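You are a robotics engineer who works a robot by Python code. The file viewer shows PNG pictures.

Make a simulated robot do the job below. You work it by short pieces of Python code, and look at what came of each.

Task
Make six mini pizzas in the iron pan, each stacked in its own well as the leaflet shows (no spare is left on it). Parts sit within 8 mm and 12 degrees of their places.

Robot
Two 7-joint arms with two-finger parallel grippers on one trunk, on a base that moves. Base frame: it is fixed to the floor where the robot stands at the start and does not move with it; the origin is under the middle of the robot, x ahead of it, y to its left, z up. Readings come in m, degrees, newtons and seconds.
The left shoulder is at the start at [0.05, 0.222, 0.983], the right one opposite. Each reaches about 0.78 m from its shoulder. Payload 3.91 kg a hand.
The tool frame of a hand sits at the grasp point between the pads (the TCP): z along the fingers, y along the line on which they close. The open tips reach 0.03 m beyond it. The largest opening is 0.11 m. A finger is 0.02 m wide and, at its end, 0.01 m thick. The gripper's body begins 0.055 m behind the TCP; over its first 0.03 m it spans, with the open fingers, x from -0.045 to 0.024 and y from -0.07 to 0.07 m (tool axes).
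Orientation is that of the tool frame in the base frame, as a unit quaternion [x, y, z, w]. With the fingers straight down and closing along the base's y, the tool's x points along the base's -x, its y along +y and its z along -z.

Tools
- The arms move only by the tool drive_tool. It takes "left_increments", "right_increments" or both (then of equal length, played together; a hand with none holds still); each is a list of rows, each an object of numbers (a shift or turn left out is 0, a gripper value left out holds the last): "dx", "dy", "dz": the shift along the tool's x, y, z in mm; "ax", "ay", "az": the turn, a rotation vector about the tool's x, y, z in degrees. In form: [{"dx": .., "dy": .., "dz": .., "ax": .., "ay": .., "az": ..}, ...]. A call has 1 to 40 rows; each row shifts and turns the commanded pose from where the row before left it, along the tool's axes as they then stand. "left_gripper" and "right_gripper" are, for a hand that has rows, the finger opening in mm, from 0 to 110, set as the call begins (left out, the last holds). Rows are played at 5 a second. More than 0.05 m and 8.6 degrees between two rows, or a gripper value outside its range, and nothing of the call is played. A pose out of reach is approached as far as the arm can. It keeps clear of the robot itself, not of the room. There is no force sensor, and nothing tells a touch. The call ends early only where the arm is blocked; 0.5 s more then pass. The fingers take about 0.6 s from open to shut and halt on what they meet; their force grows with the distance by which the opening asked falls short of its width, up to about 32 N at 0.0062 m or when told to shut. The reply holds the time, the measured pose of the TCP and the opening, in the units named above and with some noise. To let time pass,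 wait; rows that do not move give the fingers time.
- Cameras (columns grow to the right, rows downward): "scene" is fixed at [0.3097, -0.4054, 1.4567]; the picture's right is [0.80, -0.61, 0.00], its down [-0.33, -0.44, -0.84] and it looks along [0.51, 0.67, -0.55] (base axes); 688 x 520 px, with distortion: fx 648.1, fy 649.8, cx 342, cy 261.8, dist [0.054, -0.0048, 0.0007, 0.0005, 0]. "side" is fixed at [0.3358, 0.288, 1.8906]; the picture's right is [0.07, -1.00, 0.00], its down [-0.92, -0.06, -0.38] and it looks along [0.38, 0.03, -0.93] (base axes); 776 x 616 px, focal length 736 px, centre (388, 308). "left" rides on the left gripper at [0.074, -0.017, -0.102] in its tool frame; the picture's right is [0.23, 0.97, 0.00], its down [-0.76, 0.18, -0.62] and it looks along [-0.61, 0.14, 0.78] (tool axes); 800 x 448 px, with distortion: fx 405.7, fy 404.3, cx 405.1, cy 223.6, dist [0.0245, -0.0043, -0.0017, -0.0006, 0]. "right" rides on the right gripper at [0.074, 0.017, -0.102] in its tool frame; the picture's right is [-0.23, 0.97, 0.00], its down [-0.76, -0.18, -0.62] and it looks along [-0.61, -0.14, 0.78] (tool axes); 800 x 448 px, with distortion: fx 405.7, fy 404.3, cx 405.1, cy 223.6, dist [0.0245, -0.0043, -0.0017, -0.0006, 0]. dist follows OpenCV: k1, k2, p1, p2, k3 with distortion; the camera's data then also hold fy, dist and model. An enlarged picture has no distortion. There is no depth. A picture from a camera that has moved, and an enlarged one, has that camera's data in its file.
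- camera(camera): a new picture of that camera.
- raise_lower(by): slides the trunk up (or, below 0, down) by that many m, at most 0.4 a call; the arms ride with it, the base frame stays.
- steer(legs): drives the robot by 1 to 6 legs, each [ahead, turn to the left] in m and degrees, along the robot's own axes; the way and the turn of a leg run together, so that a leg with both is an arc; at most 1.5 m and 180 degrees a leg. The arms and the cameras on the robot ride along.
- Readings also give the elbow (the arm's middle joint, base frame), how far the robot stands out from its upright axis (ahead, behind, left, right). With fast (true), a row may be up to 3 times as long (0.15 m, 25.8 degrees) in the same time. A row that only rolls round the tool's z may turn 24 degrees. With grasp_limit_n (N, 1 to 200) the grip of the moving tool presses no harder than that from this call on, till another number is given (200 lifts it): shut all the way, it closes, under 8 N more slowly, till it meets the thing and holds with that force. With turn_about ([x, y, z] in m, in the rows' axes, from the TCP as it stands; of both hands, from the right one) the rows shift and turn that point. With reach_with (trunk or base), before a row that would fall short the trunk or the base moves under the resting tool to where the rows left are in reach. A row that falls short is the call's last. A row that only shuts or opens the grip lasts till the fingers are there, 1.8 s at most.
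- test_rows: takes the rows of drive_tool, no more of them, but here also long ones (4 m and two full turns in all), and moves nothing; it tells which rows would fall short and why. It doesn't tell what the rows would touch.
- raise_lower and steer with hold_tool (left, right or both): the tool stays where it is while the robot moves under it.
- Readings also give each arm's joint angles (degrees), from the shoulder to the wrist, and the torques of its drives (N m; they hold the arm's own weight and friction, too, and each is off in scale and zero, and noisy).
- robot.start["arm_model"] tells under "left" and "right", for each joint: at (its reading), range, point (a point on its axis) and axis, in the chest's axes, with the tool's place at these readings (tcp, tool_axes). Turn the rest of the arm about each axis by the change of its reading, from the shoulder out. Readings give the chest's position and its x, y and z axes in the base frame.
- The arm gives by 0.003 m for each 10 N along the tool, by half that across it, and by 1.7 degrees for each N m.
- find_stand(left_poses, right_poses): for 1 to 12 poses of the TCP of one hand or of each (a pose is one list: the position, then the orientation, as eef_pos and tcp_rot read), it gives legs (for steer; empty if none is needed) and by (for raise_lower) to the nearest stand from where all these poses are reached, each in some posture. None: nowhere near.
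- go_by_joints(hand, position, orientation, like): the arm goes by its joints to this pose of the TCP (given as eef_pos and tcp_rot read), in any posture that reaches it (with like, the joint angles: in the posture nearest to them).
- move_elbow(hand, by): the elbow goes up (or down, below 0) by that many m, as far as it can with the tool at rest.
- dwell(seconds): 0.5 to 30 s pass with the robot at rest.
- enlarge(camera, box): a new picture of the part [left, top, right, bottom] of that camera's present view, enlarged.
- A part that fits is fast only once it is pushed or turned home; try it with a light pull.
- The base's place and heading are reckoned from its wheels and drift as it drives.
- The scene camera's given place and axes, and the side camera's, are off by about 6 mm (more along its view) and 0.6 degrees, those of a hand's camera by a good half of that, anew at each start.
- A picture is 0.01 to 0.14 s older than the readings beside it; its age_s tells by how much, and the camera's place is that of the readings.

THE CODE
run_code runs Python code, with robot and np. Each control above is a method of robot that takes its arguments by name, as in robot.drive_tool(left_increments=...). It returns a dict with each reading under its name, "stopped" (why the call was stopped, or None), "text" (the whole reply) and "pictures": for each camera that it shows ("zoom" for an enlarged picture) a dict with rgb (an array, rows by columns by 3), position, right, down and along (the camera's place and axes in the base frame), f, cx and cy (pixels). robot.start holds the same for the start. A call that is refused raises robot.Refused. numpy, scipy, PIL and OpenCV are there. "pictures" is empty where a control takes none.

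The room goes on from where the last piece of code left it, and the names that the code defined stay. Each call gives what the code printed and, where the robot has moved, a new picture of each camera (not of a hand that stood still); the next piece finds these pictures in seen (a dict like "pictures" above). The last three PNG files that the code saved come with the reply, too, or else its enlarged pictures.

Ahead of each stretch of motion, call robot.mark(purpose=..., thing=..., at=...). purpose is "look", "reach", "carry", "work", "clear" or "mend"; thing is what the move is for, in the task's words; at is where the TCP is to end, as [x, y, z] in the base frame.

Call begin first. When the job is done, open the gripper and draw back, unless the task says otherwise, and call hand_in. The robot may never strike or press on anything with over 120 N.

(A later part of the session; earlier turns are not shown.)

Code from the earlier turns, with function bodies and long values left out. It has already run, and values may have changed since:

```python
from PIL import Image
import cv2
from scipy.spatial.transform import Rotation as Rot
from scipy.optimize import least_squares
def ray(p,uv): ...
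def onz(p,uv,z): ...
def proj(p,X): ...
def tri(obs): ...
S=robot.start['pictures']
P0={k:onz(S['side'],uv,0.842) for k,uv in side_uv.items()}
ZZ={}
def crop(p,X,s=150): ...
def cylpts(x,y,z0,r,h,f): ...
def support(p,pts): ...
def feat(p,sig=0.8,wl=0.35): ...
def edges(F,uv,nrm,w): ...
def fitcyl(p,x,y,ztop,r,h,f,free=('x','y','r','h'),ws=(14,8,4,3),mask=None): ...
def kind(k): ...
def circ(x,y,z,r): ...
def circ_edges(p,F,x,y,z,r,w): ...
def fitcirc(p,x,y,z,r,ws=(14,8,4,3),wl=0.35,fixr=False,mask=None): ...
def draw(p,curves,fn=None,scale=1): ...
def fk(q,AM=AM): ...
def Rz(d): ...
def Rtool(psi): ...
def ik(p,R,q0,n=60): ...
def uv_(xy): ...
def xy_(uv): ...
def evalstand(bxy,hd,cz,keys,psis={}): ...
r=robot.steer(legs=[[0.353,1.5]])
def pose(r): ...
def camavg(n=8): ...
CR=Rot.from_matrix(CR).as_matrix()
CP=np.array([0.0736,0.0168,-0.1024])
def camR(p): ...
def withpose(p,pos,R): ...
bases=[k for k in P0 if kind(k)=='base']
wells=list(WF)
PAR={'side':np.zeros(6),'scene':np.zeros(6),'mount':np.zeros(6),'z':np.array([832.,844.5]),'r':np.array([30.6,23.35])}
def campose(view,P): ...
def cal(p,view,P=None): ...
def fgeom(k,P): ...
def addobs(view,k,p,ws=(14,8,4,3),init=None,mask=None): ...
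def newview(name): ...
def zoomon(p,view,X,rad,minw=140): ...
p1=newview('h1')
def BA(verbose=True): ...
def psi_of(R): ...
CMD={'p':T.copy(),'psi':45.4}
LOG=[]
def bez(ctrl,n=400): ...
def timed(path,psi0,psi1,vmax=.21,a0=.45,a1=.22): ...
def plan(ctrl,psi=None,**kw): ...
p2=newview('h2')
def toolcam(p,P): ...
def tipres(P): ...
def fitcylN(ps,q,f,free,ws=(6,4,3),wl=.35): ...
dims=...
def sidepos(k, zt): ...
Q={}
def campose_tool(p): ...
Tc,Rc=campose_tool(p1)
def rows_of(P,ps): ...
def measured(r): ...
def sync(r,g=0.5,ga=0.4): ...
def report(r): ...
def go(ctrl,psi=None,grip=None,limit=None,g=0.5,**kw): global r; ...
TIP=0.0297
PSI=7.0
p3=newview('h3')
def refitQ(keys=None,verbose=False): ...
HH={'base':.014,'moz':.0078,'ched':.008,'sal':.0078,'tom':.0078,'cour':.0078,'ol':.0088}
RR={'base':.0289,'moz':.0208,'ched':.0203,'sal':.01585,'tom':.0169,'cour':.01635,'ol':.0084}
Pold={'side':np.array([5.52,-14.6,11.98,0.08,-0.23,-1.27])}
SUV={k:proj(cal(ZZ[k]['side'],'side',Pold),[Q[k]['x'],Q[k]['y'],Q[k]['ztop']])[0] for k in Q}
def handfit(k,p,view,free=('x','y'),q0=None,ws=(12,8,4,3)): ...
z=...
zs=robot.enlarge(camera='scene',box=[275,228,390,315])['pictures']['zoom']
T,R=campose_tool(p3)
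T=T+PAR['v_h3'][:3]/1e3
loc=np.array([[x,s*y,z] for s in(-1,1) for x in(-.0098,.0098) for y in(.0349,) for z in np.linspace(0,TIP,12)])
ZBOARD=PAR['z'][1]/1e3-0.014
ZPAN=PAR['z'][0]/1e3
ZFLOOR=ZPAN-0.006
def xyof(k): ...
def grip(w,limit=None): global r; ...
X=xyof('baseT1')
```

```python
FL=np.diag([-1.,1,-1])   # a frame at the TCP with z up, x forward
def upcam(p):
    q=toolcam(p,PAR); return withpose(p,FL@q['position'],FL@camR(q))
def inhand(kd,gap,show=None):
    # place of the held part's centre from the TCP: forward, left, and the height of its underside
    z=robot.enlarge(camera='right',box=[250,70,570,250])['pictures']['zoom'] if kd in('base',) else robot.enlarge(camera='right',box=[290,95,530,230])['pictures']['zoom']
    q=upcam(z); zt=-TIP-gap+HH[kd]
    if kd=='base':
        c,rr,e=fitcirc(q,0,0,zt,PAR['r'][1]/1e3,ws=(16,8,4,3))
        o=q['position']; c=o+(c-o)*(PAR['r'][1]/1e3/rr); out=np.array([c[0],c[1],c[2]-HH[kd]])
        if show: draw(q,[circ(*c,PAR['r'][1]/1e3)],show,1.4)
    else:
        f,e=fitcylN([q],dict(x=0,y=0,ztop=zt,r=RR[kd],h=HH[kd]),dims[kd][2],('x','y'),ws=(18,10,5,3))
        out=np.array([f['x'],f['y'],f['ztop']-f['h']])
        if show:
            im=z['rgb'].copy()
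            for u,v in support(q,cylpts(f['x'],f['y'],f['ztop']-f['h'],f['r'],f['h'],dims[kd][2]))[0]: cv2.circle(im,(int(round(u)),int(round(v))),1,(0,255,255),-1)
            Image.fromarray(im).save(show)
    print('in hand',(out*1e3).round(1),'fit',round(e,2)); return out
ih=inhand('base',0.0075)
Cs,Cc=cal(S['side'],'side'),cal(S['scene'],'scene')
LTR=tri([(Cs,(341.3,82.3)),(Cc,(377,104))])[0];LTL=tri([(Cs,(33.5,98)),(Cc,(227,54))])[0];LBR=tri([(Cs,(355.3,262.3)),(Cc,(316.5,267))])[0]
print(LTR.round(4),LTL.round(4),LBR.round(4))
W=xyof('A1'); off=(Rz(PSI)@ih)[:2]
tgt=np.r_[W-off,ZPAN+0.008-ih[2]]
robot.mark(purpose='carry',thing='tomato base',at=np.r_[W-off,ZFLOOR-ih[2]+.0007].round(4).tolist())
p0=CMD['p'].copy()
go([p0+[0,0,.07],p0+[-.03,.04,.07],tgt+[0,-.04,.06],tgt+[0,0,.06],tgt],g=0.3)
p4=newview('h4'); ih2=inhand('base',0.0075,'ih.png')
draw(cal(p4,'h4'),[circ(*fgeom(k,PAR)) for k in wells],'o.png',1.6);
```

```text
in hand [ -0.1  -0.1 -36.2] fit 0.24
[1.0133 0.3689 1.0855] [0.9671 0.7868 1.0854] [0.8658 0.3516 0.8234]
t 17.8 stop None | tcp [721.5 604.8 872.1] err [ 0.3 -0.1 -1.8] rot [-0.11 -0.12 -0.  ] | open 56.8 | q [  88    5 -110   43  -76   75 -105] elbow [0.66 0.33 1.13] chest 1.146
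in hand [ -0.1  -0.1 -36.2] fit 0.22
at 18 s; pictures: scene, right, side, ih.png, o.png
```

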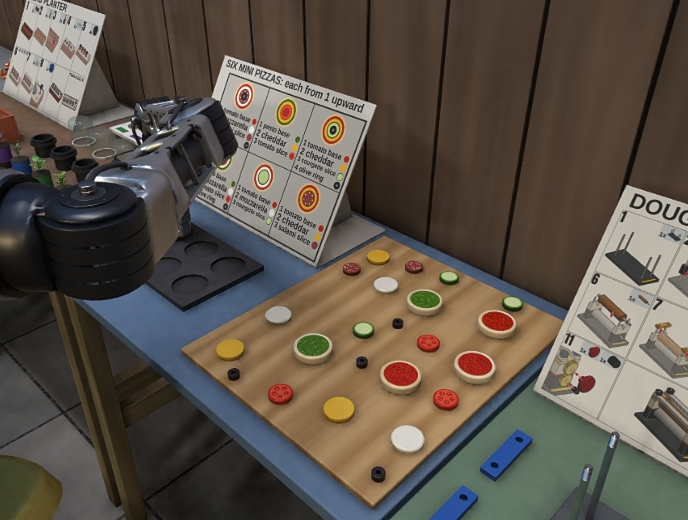

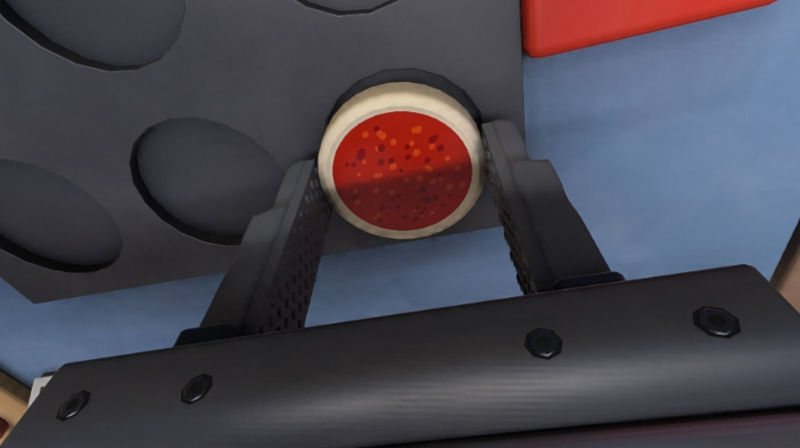

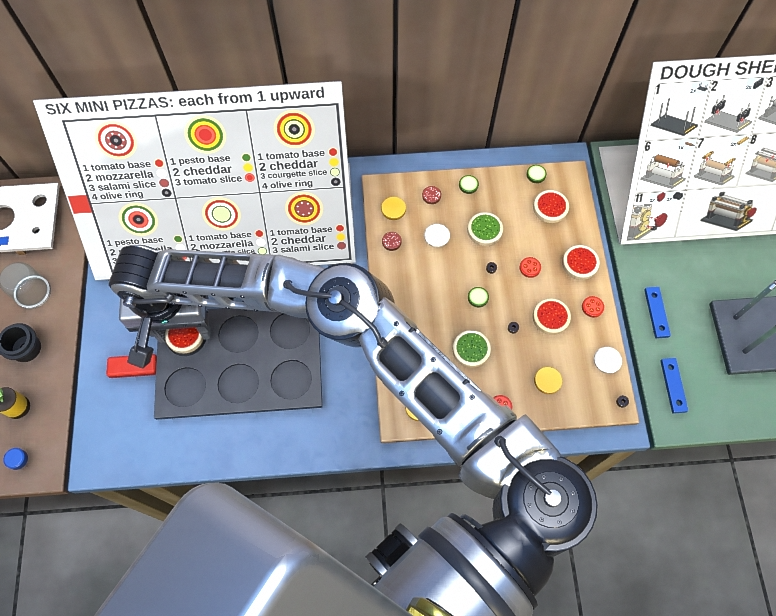

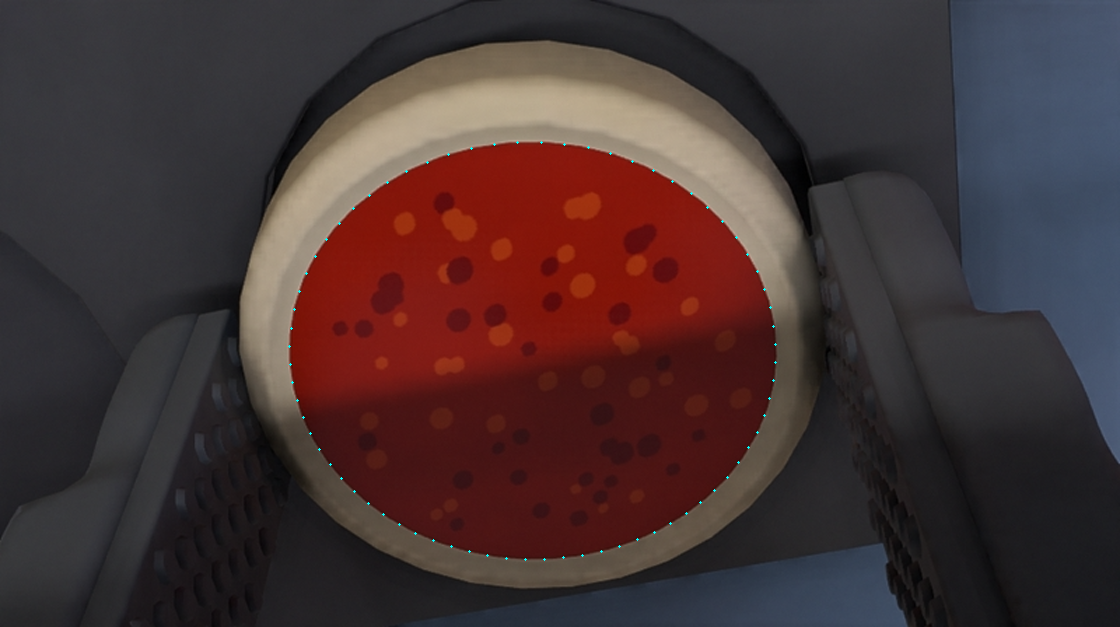

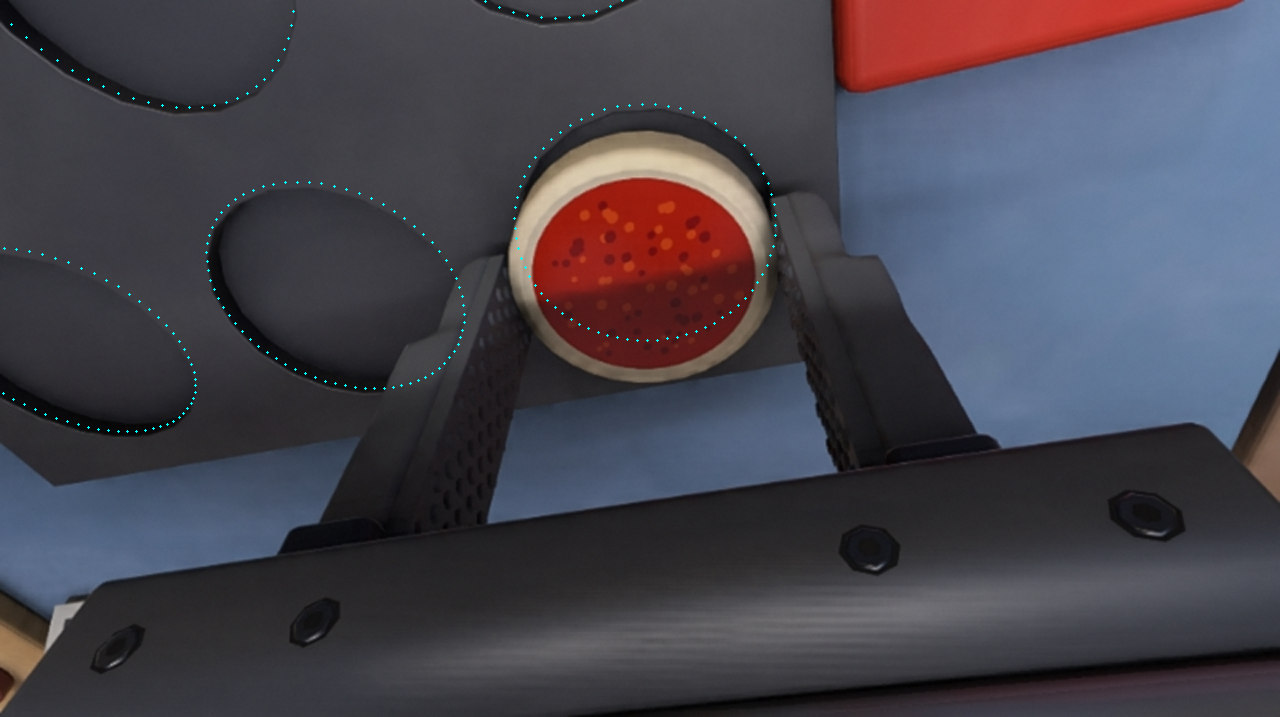

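```python
PLACED={}   # well -> list of dicts (kind,x,y,ztop,r,h)
TAKEN={'baseT1'}
def visible(X,T,R,o,held,skip=None):
    cam=CP+PAR['mount'][:3]/1e3; L=(X-T)@R
    s=np.linspace(0.02,1,160)[None,:,None]; Pn=(cam+(L[:,None,:]-cam)*s)*1e3
    x,y,z=Pn[...,0],abs(Pn[...,1]),Pn[...,2]
    b=(abs(x)<12.5)&(y>o/2-2)&(y<o/2+17)&(z>-45)&(z<32)
    b|=(abs(x)<15)&(y>o/2-14)&(y<o/2+20)&(z>-58)&(z<-34)
    b|=(x>-48)&(x<26)&(y<62)&(z>-120)&(z<-52)
    if held: b|=(np.hypot(x,y)<RR[held]*1e3+2)&(z>21)&(z<(39 if held=='base' else 34))
    Wd=T+(Pn/1e3)@R.T
    for w,st_ in PLACED.items():
        for q in st_:
            if q is skip: continue
            b|=(np.hypot(Wd[...,0]-q['x'],Wd[...,1]-q['y'])<q['r']+.0015)&(Wd[...,2]<q['ztop']+.001)&(Wd[...,2]>q['ztop']-q['h'])&(Wd[...,2]>X[:,None,2]+.002)
    return ~b.any(1)
def localize(held=None,show=None,sig=(1.5,1.5,1.2,.15,.15,.15)):
    p=robot.camera(camera='right')['pictures']['right']; o=r['right_gripper_width']*1e3
    Tc,Rc=campose_tool(p); Tr,Rr=pose(r); T0=(Tc+Tr)/2; R0_=Rot.from_matrix([Rc,Rr]).mean().as_matrix()
    def camof(d):
        T=T0+d[:3]/1e3;R=Rot.from_rotvec(d[3:],degrees=True).as_matrix()@R0_;q=toolcam(p,PAR)
        return withpose(p,T+R@q['position'],R@camR(q)),T,R
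    feats=[]
    for k in wells:
        if not PLACED.get(k): feats.append((k,fgeom(k,PAR),1.0))
        else:
            q=PLACED[k][0]; feats.append((k+'s',(q['x'],q['y'],q['ztop'],PAR['r'][1]/1e3),.35))
    for k in bases:
        if k not in TAKEN: feats.append((k,fgeom(k,PAR),.35))
    Fs={wl:feat(p,.6,wl) for wl in(1.0,.35)}; d=np.zeros(6); use=[]
    for k,g,wl in feats:
        X=circ(*g); c=camof(d)[0]; dep=(X-c['position'])@c['along']
        if (dep<.03).any(): continue
        nn=np.hypot((X-c['position'])@c['right'],(X-c['position'])@c['down'])/dep
        uv=proj(c,X); ok=(nn<1.2)&(uv[:,0]>8)&(uv[:,0]<792)&(uv[:,1]>8)&(uv[:,1]<440)&visible(X,T0,R0_,o,held)
        if ok.sum()>=8: use.append((k,g,wl,ok))
    for w in (5,3.5,2.5,2):
        c=camof(d)[0]; E=[circ_edges(c,Fs[wl],*g,w) for k,g,wl,ok in use]
        def res(d):
            c=camof(d)[0]
            return np.concatenate([((proj(c,circ(*g))-e)*n).sum(1)[ok]/1.0 for (k,g,wl,ok),(e,n,_) in zip(use,E)]+[d/np.array(sig)])
        s=least_squares(res,d,loss='cauchy',f_scale=max(.7,w/3)); d=s.x
    c,T,R=camof(d)
    print('located',(T*1e3).round(1),'d',d.round(2),'n',{k:int(ok.sum()) for k,g,wl,ok in use},'med',np.median(abs(s.fun)).round(2))
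    if show: draw(c,[circ(*g)[ok] for k,g,wl,ok in use],show,1.6)
    return T,R,c
T,R,c=localize('base','o.png')
print('base centre - well',((T+R@FL@ih2)[:2]-W)*1e3)
```

```text
located [720.2 604.2 872.1] d [-1.01 -0.66 -0.58  0.15 -0.05 -0.  ] n {'A1': 27, 'A2': 49, 'A3': 45, 'B2': 24} med 0.26
base centre - well [-0.90114508 -0.67701976]
at 18 s; pictures: o.png
```

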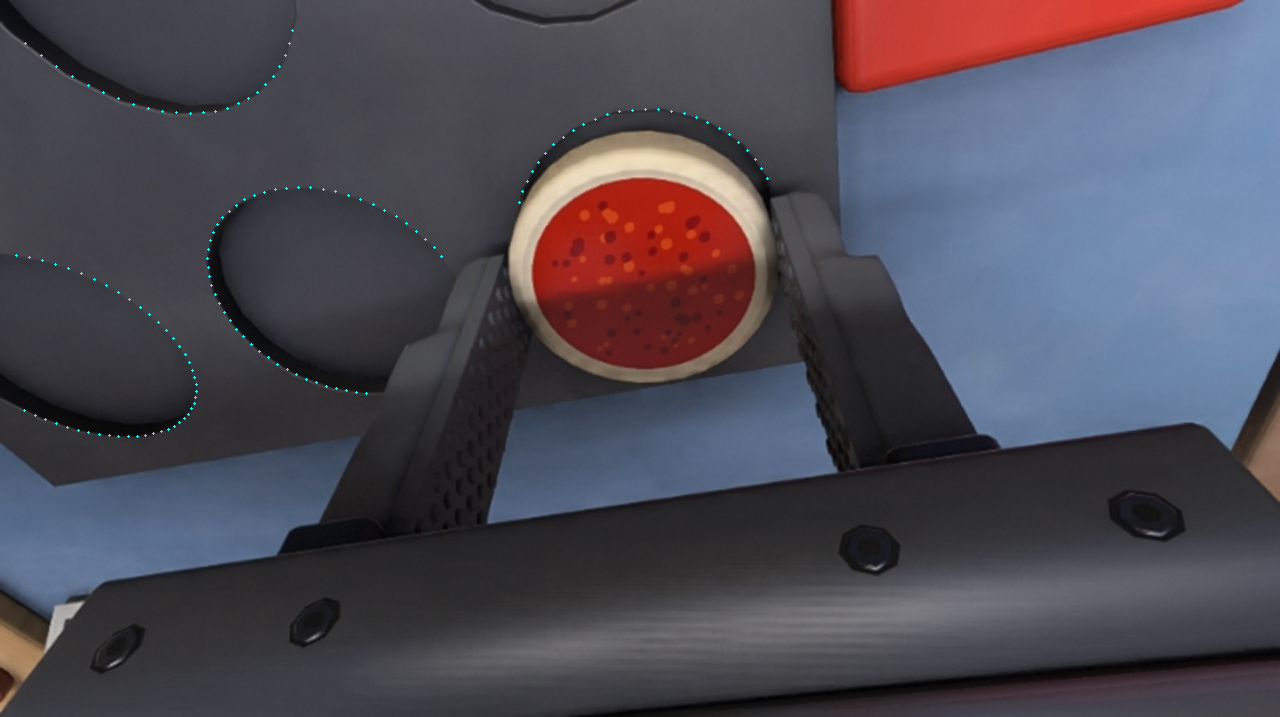

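```python
def step(delta,**kw):
    p0=CMD['p'].copy(); delta=np.array(delta)
    return go([p0+delta*[1,1,.4],p0+delta],g=0.2,**kw)
def sync(r,g=0.3,ga=0.15):
    T,R=measured(r); e=Rot.from_matrix(R@Rtool(CMD['psi']).T).as_rotvec()
    CMD['p']=CMD['p']+g*(T-CMD['p']); CMD['e']=CMD['e']+ga*(e-CMD['e'])
C=T+R@FL@ih2
step(np.r_[W,ZFLOOR+.0007]-C,a1=.12)
T,R,c=localize('base'); print('underside - floor',((T+R@FL@ih2)-np.r_[W,ZFLOOR])*1e3)
robot.mark(purpose='clear',thing='tomato base',at=CMD['p'].round(4).tolist())
grip(68)
```

```text
t 18.7 stop None | tcp [722.3 604.4 862.3] err [ 0.1 -1.1  0.5] rot [-0.11 -0.12 -0.  ] | open 56.8 | q [  87    4 -110   42  -77   75 -106] elbow [0.66 0.34 1.12] chest 1.146
located [720.8 604.7 861.1] d [-1.65 -0.46 -0.58  0.19 -0.08  0.04] n {'A1': 27, 'A2': 49, 'A3': 39, 'B2': 22} med 0.26
underside - floor [-0.29546965 -0.17041265  1.2527625 ]
t 19.3 stop None | tcp [722.2 604.5 862.3] err [-0.  -0.8  0.4] rot [-0.11 -0.12 -0.  ] | open 67.8 | q [  87    4 -110   41  -77   75 -106] elbow [0.66 0.34 1.12] chest 1.146
at 19 s; pictures: scene, right, side
```

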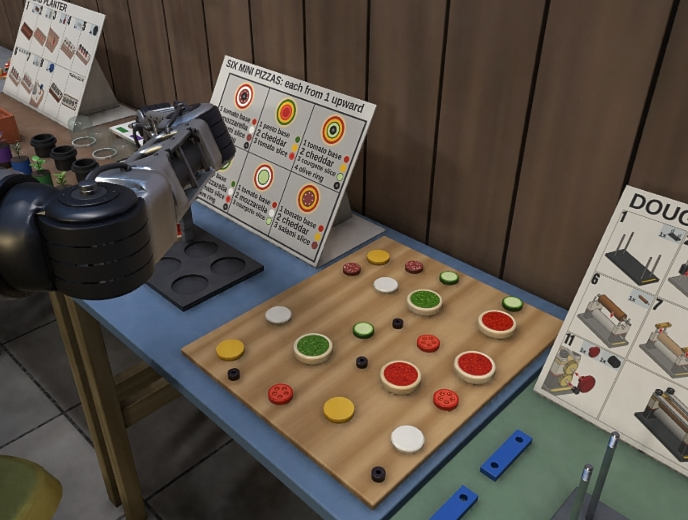

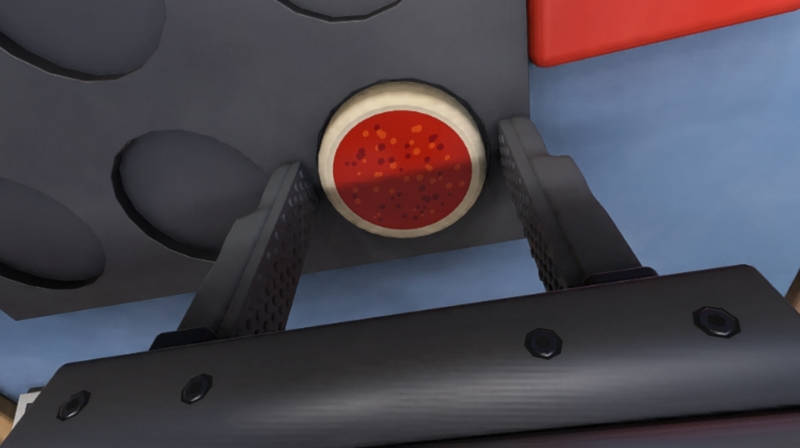

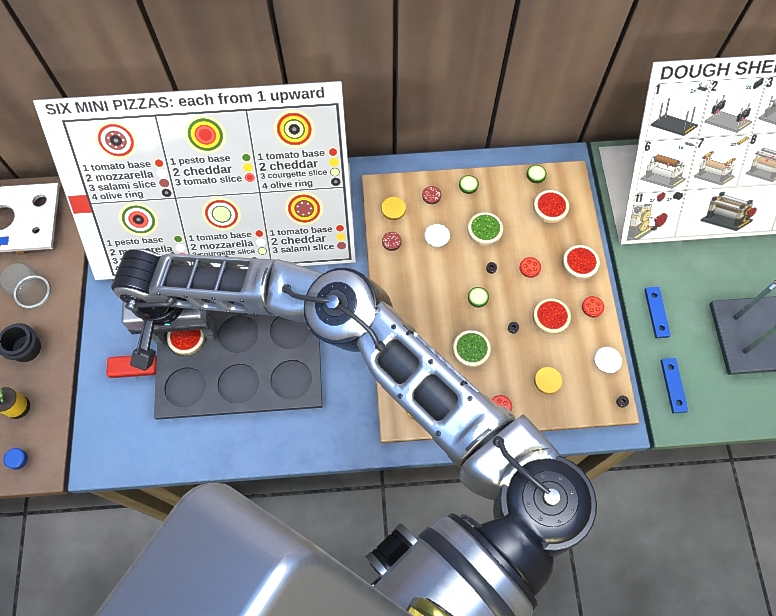

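```python
def record(w,kd,show=None):
    # measure the part just let go, from the standing hand
    T,R,c=localize(kd); q=inhand(kd,0.0075 if kd=='base' else 0.002,show); C=T+R@FL@q
    PLACED.setdefault(w,[]).append(dict(kind=kd,x=C[0],y=C[1],ztop=(ZFLOOR if not PLACED.get(w) else PLACED[w][-1]['ztop'])+HH[kd],r=RR[kd],h=HH[kd]))
    print(w,kd,'from well centre',((C[:2]-xyof(w))*1e3).round(1),'underside z',round(C[2]*1e3,1))
record('A1','base')
tc=toolcam(p4,PAR)
for uv in ((751,264),(62,363)):
    o,d=ray(tc,uv)
    print([(o+d*(z-o[2])/d[2]).round(4).tolist() for z in(-.055,-.052)])
TA2=6.85; U=Rz(TA2)
L2T=tri([(Cs,(654,62)),(Cc,(627,185))])[0];L2B=tri([(Cs,(621,243)),(Cc,(534,390))])[0]
print('leaflet uvz',(LBR@U).round(4),(LTR@U).round(4),'second',(L2B@U).round(4),(L2T@U).round(4))
for k in ('ched3','sal1','sal2','cour2','moz3','baseT4','baseT3','A1'): print(k,(np.r_[xyof(k),0]@U).round(4))
# wall: foot of the plank seams behind the table
print('wall',[(tri([(Cs,a),(Cc,b)])[0]@U).round(3) for a,b in[((588,142),(565,307))]])
rods=[tri([(Cs,a),(Cc,b)]) for a,b in[((775,283),(614,434))]];print(rods)
```

```text
located [720.8 604.7 860.9] d [-1.57 -0.46 -0.84  0.08 -0.03  0.05] n {'A1': 30, 'A2': 44, 'A3': 39, 'B2': 22} med 0.26
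in hand [ -0.1  -0.1 -36.9] fit 0.13
A1 base from well centre [-0.4 -0.2] underside z 824.0
[[0.022, 0.0559, -0.055], [0.0184, 0.0586, -0.052]]
[[0.0222, -0.0562, -0.055], [0.0186, -0.0615, -0.052]]
leaflet uvz [0.9015 0.2458 0.8234] [1.05   0.2454 1.0855] second [ 0.9028 -0.1918  0.8232] [ 1.0515 -0.1908  1.085 ]
ched3 [0.9901 0.1766 0.    ]
sal1 [0.9289 0.1845 0.    ]
sal2 [1.0106 0.111  0.    ]
cour2 [1.0266 0.0468 0.    ]
moz3 [0.9342 0.1095 0.    ]
baseT4 [ 0.972  -0.0838  0.    ]
baseT3 [ 0.8666 -0.115   0.    ]
A1 [0.7881 0.5145 0.    ]
wall [array([ 1.066, -0.151,  0.864])]
[(array([ 0.79070941, -0.24647315,  0.96619272]), [0.5, 0.5])]
at 19 s; pictures: 150_zoom.png
```

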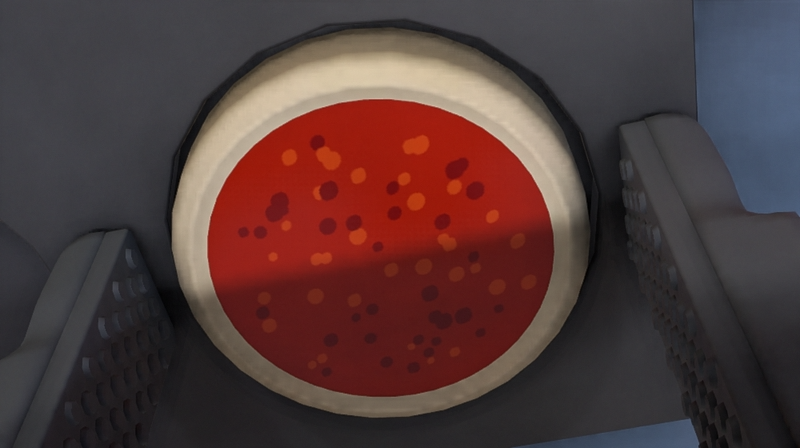

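```python
def boxpts(x0,x1,y0,y1,z0,z1,n=4):
    g=np.stack(np.meshgrid(np.linspace(x0,x1,n),np.linspace(y0,y1,n+1),np.linspace(z0,z1,n)),-1).reshape(-1,3);return g/1e3
def handpts(o):
    cyl=np.array([[50*np.cos(a),50*np.sin(a),z] for a in np.linspace(0,2*np.pi,12,endpoint=False) for z in(-115,-150,-190,-235)])/1e3
    return np.vstack([boxpts(-11,11,-o/2-16,o/2+16,-55,30),boxpts(-24,24,-57,57,-110,-55),boxpts(-45,-24,-25,25,-115,-55),boxpts(55,100,-5,40,-130,-85),cyl])
def wedge(Pu,v0,v1):
    # signed distance (lower bound) to a leaflet with its stand, as a solid
    n=np.array([-(1.0855-.8234),1.05-.9015]);n/=np.linalg.norm(n)
    d=np.stack([(Pu[:,0]-.9015)*n[0]+(Pu[:,2]-.8234)*n[1],np.maximum(v0-Pu[:,1],Pu[:,1]-v1),Pu[:,2]-1.087],1)
    return np.where(d.max(1)>0,np.linalg.norm(np.maximum(d,0),axis=1),d.max(1))
def clearance(P,ps,o):
    H=handpts(o);out=[]
    for p,a in zip(P,ps):
        Pu=(p+H@Rtool(a).T)@U; out.append(min(wedge(Pu,.2456,.68).min(),wedge(Pu,-.7,-.191).min()))
    return np.array(out)
SH=np.array([0.448,0.125]); ZC=0.922
def arc(p1,psi,o,zc=None,want=.035):
    p0=CMD['p'].copy();p1=np.array(p1);zc=zc or ZC
    a=np.r_[p0[:2],zc];b=np.r_[p1[:2],zc]; best=None
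    mid=(a+b)/2
    for du,dv in sorted([(du,dv) for du in np.arange(-.32,.21,.04) for dv in (0,-.08,-.16,-.24)],key=lambda t:np.hypot(*t)):
        m=mid+U@[du,dv,0]; ctrl=[a,a,m,b,b,p1]
        Pd=bez([p0]+ctrl,60); dd=np.r_[0,np.cumsum(np.linalg.norm(np.diff(Pd,axis=0),axis=1))];w=dd/dd[-1];w=w*w*(3-2*w)
        cl=clearance(Pd,CMD['psi']+(psi-CMD['psi'])*w,o); ds=np.linalg.norm(Pd[:,:2]-SH,axis=1)
        de=np.minimum(np.linalg.norm(Pd[:,:2]-p0[:2],axis=1)*.25+cl[0]-.001,np.linalg.norm(Pd[:,:2]-p1[:2],axis=1)*.25+cl[-1]-.001)
        sc=min((cl-np.minimum(want,de)).min(),ds.min()-min(.225,ds[0]-.003,ds[-1]-.003))
        if best is None or sc>best[0]: best=(sc,ctrl,cl.min(),ds.min(),(du,dv))
        if sc>=0: break
    print('path: clearance %.0f mm, nearest to shoulder %.3f, bend'%(best[2]*1e3,best[3]),np.round(best[4],2),'ok' if best[0]>=0 else 'SHORT %.1f'%(best[0]*1e3))
    return best[1]
NAME={'moz':'mozzarella','ched':'cheddar','sal':'salami slice','tom':'tomato slice','cour':'courgette slice','ol':'olive ring'}
def name(k): return NAME.get(kind(k)) or ('pesto base' if 'P' in k else 'tomato base')
GAP={kd:0.0018 for kd in HH};GAP['base']=0.0065
def opening(kd): return round(RR[kd]*2e3+(10 if kd=='base' else 11))
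def reach(k,psi,hover=0.0):
    kd=kind(k);X=xyof(k);tgt=np.r_[X,ZBOARD+GAP[kd]+TIP]
    robot.mark(purpose='reach',thing=name(k),at=tgt.round(4).tolist())
    go(arc(tgt+[0,0,hover],psi,68),psi,grip=opening(kd),g=0.3)
    return tgt
def look(k,show=None):
    # where the part lies from the standing hand
    p=robot.camera(camera='right')['pictures']['right']; Tc,Rc=campose_tool(p);Tr,Rr=pose(r)
    T=(Tc+Tr)/2;R=Rot.from_matrix([Rc,Rr]).mean().as_matrix(); kd=kind(k)
    z=robot.enlarge(camera='right',box=[240,45,560,225] if kd=='base' else [270,75,540,226])['pictures']['zoom']
    q=toolcam(z,PAR);c=withpose(z,T+R@q['position'],R@camR(q))
    if kd=='base':
        C,rr,e=fitcirc(c,*fgeom(k,PAR),ws=(16,8,4,3)); o=c['position'];C=o+(C-o)*(PAR['r'][1]/1e3/rr); cur=[circ(*C,PAR['r'][1]/1e3)]
        if show: draw(c,cur,show,1.3)
        C=C-[0,0,HH[kd]]
    else:
        f,e=fitcylN([c],Q[k],dims[kd][2],('x','y'),ws=(18,10,5,3));C=np.array([f['x'],f['y'],f['ztop']-f['h']])
        if show:
            im=z['rgb'].copy()
            for u,v in support(c,cylpts(f['x'],f['y'],f['ztop']-f['h'],f['r'],f['h'],dims[kd][2]))[0]: cv2.circle(im,(int(round(u)),int(round(v))),1,(0,255,255),-1)
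            Image.fromarray(im).save(show)
    d=C+[0,0,GAP[kd]+TIP]-T
    print(k,'seen - map',((C-np.r_[xyof(k),ZBOARD])*1e3).round(1),'to go',(d*1e3).round(1),'fit',round(e,2)); return d
reach('baseP2',5,hover=0.014)
d=look('baseP2','o.png')
```

```text
path: clearance 43 mm, nearest to shoulder 0.434, bend [-0.04  0.  ] ok
t 23.2 stop None | tcp [929.  142.9 882.7] err [1.1 0.9 1.5] rot [-0.    0.11  0.16] | open 67.8 | q [  98   79 -115   75  -84   74 -144] elbow [ 0.71 -0.02  1.15] chest 1.1492
baseP2 seen - map [0.5 1.2 0.7] to go [ -0.1   0.7 -14.7] fit 0.23
at 23 s; pictures: scene, right, side, o.png
```

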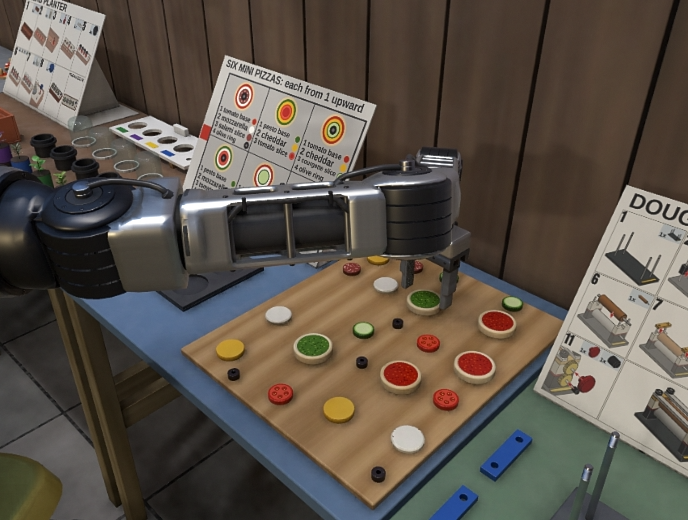

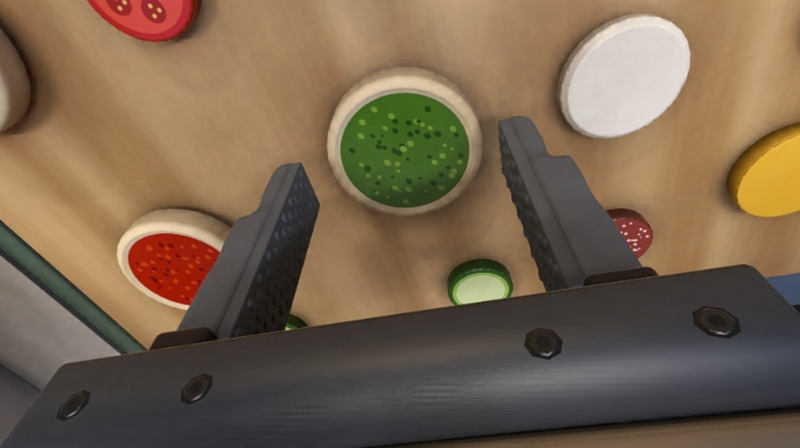

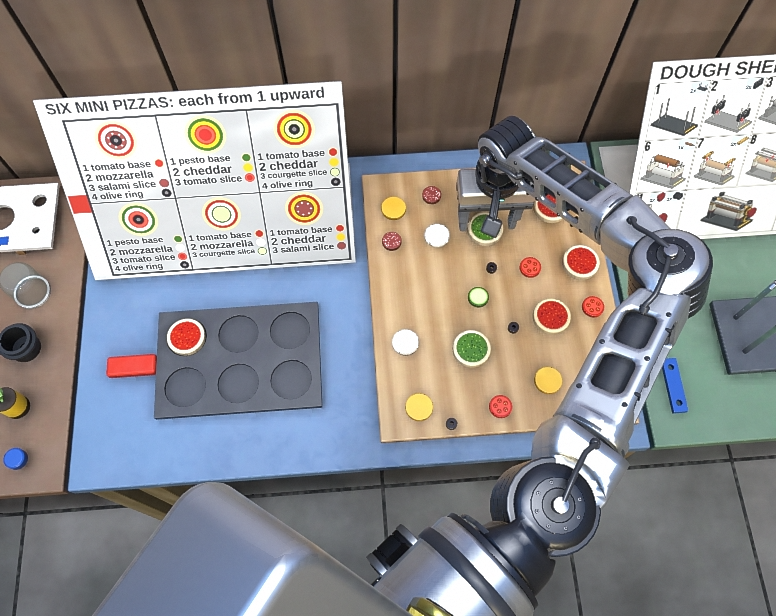

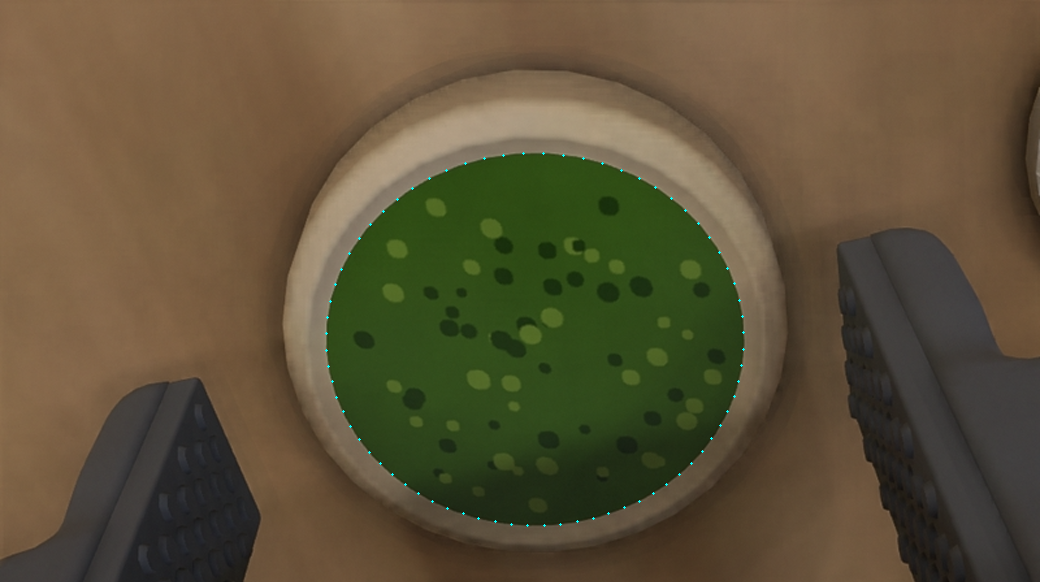

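```python
def take(k):
    kd=kind(k); w=grip(0,10); TAKEN.add(k)
    if abs(w-(RR[kd]*2e3-1))>2.5: raise RuntimeError('odd width %.1f'%w)
    return inhand(kd,GAP[kd])
def under(w): return ZFLOOR if not PLACED.get(w) else PLACED[w][-1]['ztop']
def carry(k,w,ih,hover,psi=PSI):
    tgt=np.r_[xyof(w),under(w)+.0006]-Rz(psi)@ih
    robot.mark(purpose='carry',thing=name(k),at=tgt.round(4).tolist())
    go(arc(tgt+[0,0,hover],psi,RR[kind(k)]*2e3),psi,g=0.3)
    kd=kind(k); T,R,c=localize(kd); ih2=inhand(kd,GAP[kd])
    if np.linalg.norm(ih2-ih)>.0015 or abs(r['right_gripper_width']*1e3-(RR[kd]*2e3-1))>2.5: raise RuntimeError('moved in the hand')
    d=np.r_[xyof(w),under(w)+.0006]-(T+R@FL@ih2); print('to go',(d*1e3).round(1)); return d
def release(k,w,show=None):
    kd=kind(k); robot.mark(purpose='clear',thing=name(k),at=CMD['p'].round(4).tolist())
    grip(opening(kd)); record(w,kd,show)
def base_to(k,w):
    ih=take(k); d=carry(k,w,ih,0.012)
    if np.hypot(*d[:2])>.004: raise RuntimeError('far off')
    step(d,a1=.12)
    T,R,c=localize('base'); e=(T+R@FL@ih)-np.r_[xyof(w),ZFLOOR]; print('before letting go',(e*1e3).round(1))
    if e[2]>.003 or np.hypot(*e[:2])>.002: raise RuntimeError('not seated')
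    release(k,w)
step(d); base_to('baseP2','A2')
```

```text
t 24.1 stop None | tcp [926.2 143.3 866. ] err [-1.9  0.3 -1. ] rot [-0.    0.11  0.16] | open 67.8 | q [ 100   78 -121   75  -82   70 -145] elbow [ 0.71 -0.02  1.15] chest 1.1469
t 25.5 stop None | tcp [926.3 143.2 865.9] err [-1.4  0.1 -0.9] rot [-0.    0.11  0.16] | open 56.5 | q [ 100   78 -121   75  -82   70 -145] elbow [ 0.71 -0.02  1.15] chest 1.147
in hand [  0.7  -0.1 -34.8] fit 0.24
path: clearance 43 mm, nearest to shoulder 0.434, bend [-0.  0.] ok
t 29.0 stop None | tcp [729.8 525.1 871.5] err [-0.3 -0.2  0.5] rot [0.   0.   0.22] | open 56.5 | q [  94   23 -114   72  -80   70  -96] elbow [0.71 0.25 1.16] chest 1.1478
located [728.9 524.5 870.9] d [-0.77 -0.61 -0.68  0.09 -0.15 -0.07] n {'A1s': 72, 'A2': 17, 'A3': 47, 'B2': 8, 'B3': 25} med 0.24
in hand [  0.7  -0.1 -34.8] fit 0.24
to go [  1.1   0.8 -11.9]
t 29.8 stop None | tcp [731.4 526.3 862.1] err [0.3 0.3 2.8] rot [ 0.01 -0.11  0.11] | open 56.5 | q [  92   23 -114   71  -80   69  -96] elbow [0.71 0.25 1.15] chest 1.1479
located [730.6 524.9 860.2] d [-1.07 -0.99 -1.21  0.03 -0.17 -0.07] n {'A1s': 72, 'A2': 27, 'A3': 49, 'B2': 9, 'B3': 22} med 0.24
before letting go [ 0.6 -0.4  1.7]
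t 30.3 stop None | tcp [730.8 527.2 861. ] err [-0.3  1.1  1.1] rot [ 0.01 -0.11  0.22] | open 67.2 | q [  92   23 -114   70  -80   69  -96] elbow [0.72 0.26 1.15] chest 1.1478
located [729.8 526.  860.2] d [-1.13 -1.39 -0.95  0.09 -0.13 -0.06] n {'A1s': 57, 'A2': 18, 'A3': 45, 'B2': 10, 'B3': 22} med 0.24
in hand [  1.3  -1.1 -36.2] fit 0.13
A2 base from well centre [ 0.6 -0.2] underside z 823.9
at 30 s; pictures: scene, right, side, 158_zoom.png, 162_zoom.png, 167_zoom.png
```

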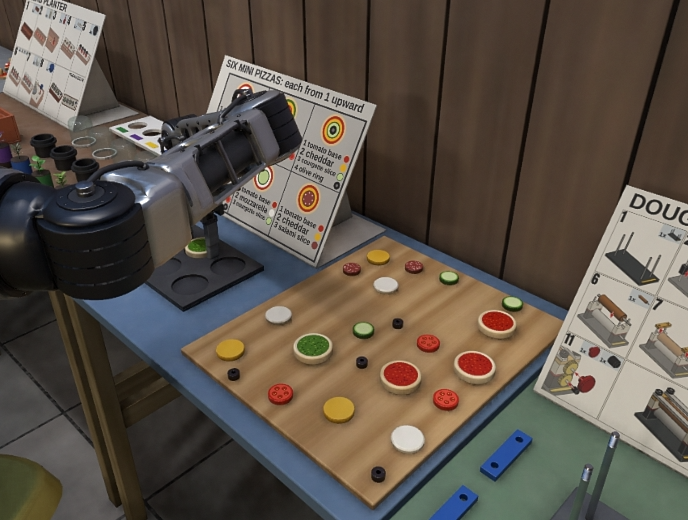

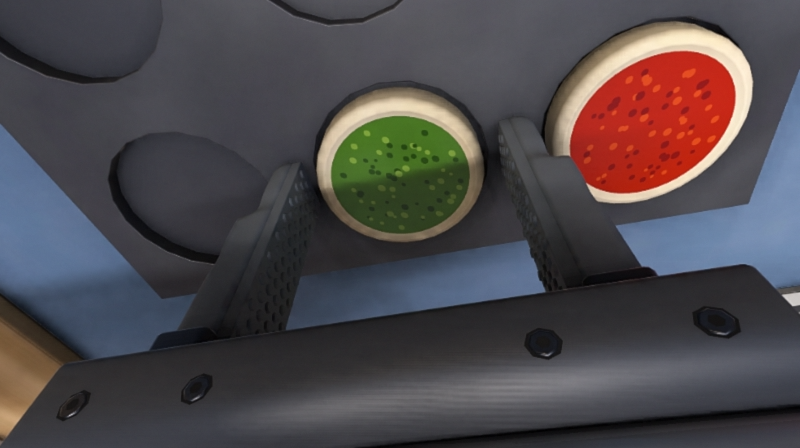

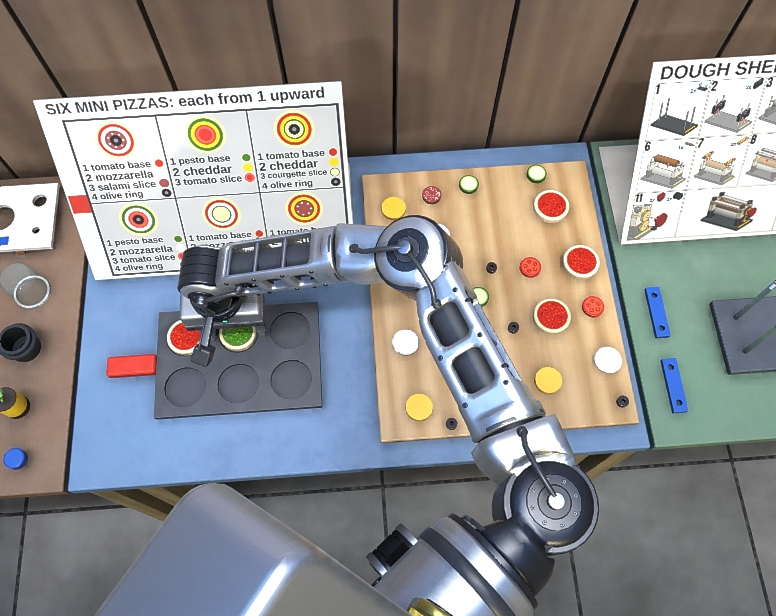

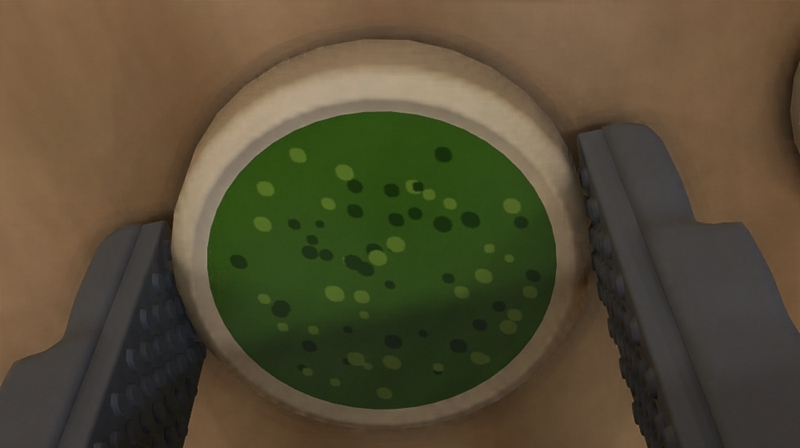

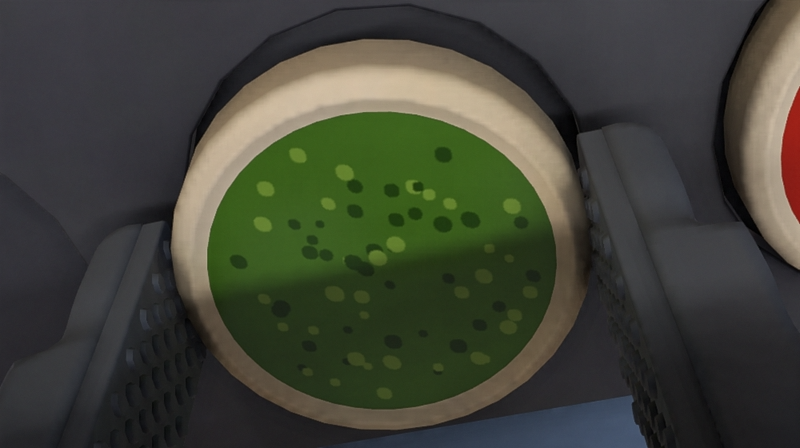

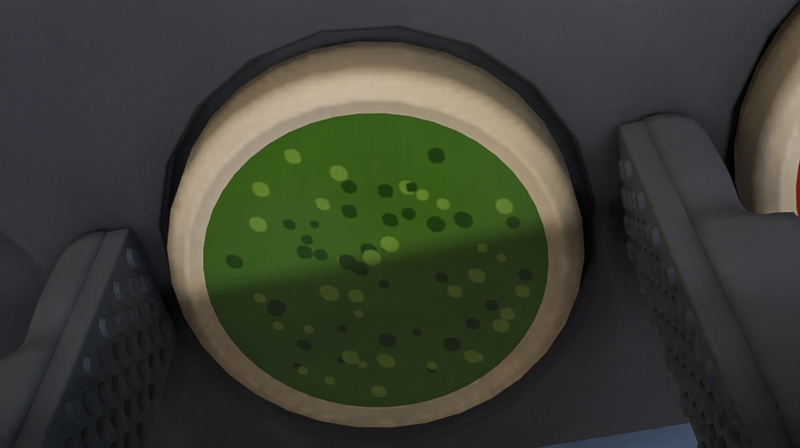

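```python
OFF=np.array([.0008,.0009,.0007])
GAP={kd:0.0022 for kd in HH};GAP['base']=0.0072
def reach(k,psi,hover=0.0):
    kd=kind(k);X=xyof(k);tgt=np.r_[X,ZBOARD+GAP[kd]+TIP]+OFF
    robot.mark(purpose='reach',thing=name(k),at=tgt.round(4).tolist())
    go(arc(tgt+[0,0,hover],psi,68),psi,grip=opening(kd),g=0.3,a1=.18)
    return tgt
def placez(k,w,ih):
    # TCP height at letting go: the part just over its seat, the tips clear of what is under them
    floor=ZPAN if kind(k)=='base' else under(w)
    return max(under(w)+.0006-ih[2],floor+TIP+.0016)
def carry(k,w,ih,hover,psi=PSI):
    kd=kind(k); tgt=np.r_[xyof(w)-(Rz(psi)@ih)[:2],placez(k,w,ih)]
    robot.mark(purpose='carry',thing=name(k),at=(tgt+OFF).round(4).tolist())
    go(arc(tgt+OFF+[0,0,hover],psi,RR[kd]*2e3),psi,g=0.3,a1=.18)
    T,R,c=localize(kd); ih2=inhand(kd,GAP[kd])
    if np.linalg.norm(ih2-ih)>.0015 or abs(r['right_gripper_width']*1e3-(RR[kd]*2e3-1))>2.5: raise RuntimeError('moved in the hand')
    d=np.r_[xyof(w)-(T+R@FL@ih2)[:2],placez(k,w,ih2)-T[2]]; print('to go',(d*1e3).round(1)); return d
def base_job(k,w,psi):
    reach(k,psi); d=look(k)
    if np.hypot(*d[:2])>.003 or abs(d[2])>.002: raise RuntimeError('grasp pose off')
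    base_to(k,w)
base_job('baseT4','A3',-10)
```

```text
path: clearance 40 mm, nearest to shoulder 0.432, bend [-0.  0.] ok
t 34.4 stop None | tcp [975.9  33.8 868.6] err [-0.   0.2 -0. ] rot [-0.12 -0.1  -0.1 ] | open 67.3 | q [  97   78 -122   52  -72   71 -154] elbow [ 0.7  -0.02  1.15] chest 1.1496
baseT4 seen - map [-0.3  1.5  0.8] to go [-0.2  0.9  0.7] fit 0.24
t 35.6 stop None | tcp [976.   34.  868.8] err [0.1 0.3 0.2] rot [-0.01 -0.11 -0.1 ] | open 57.2 | q [  97   78 -122   52  -72   71 -154] elbow [ 0.7  -0.02  1.15] chest 1.1496
in hand [ -0.4  -0.1 -36.2] fit 0.23
path: clearance 47 mm, nearest to shoulder 0.414, bend [-0.  0.] ok
t 39.5 stop None | tcp [742.9 446.6 873.6] err [ 1.4 -0.3 -0.1] rot [ 0.01 -0.11 -0.35] | open 57.2 | q [  95   39 -113   89  -85   70  -93] elbow [0.74 0.18 1.16] chest 1.1453
located [741.5 446.4 872.7] d [-0.39 -0.6  -0.95  0.05 -0.07  0.03] n {'A2s': 72, 'A3': 30} med 0.22
in hand [ -0.4  -0.1 -36.2] fit 0.24
to go [ -0.9  -0.4 -11.7]
t 40.4 stop None | tcp [740.9 447.2 861.7] err [-0.2  0.8 -0.2] rot [ 0.01 -0.11 -0.35] | open 57.2 | q [  94   39 -114   89  -86   69  -92] elbow [0.74 0.18 1.16] chest 1.1453
located [740.1 446.2 860.8] d [-0.86 -1.07 -0.9   0.05 -0.06  0.02] n {'A2s': 72, 'A3': 23, 'B3': 9} med 0.24
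before letting go [-0.4  0.2  0.9]
t 41.0 stop None | tcp [740.9 447.3 861.7] err [-0.1  0.7 -0.2] rot [ 0.01 -0.11  0.11] | open 67.8 | q [  94   39 -114   89  -86   69  -93] elbow [0.74 0.18 1.16] chest 1.1453
located [740.1 446.4 860.8] d [-0.51 -0.8  -0.7   0.02 -0.27  0.02] n {'A2s': 55, 'A3': 20, 'B3': 9} med 0.2
in hand [ -0.4  -0.1 -37.3] fit 0.22
A3 base from well centre [-0.4  0.3] underside z 823.5
at 41 s; pictures: scene, right, side, 174_zoom.png, 178_zoom.png, 183_zoom.png
```

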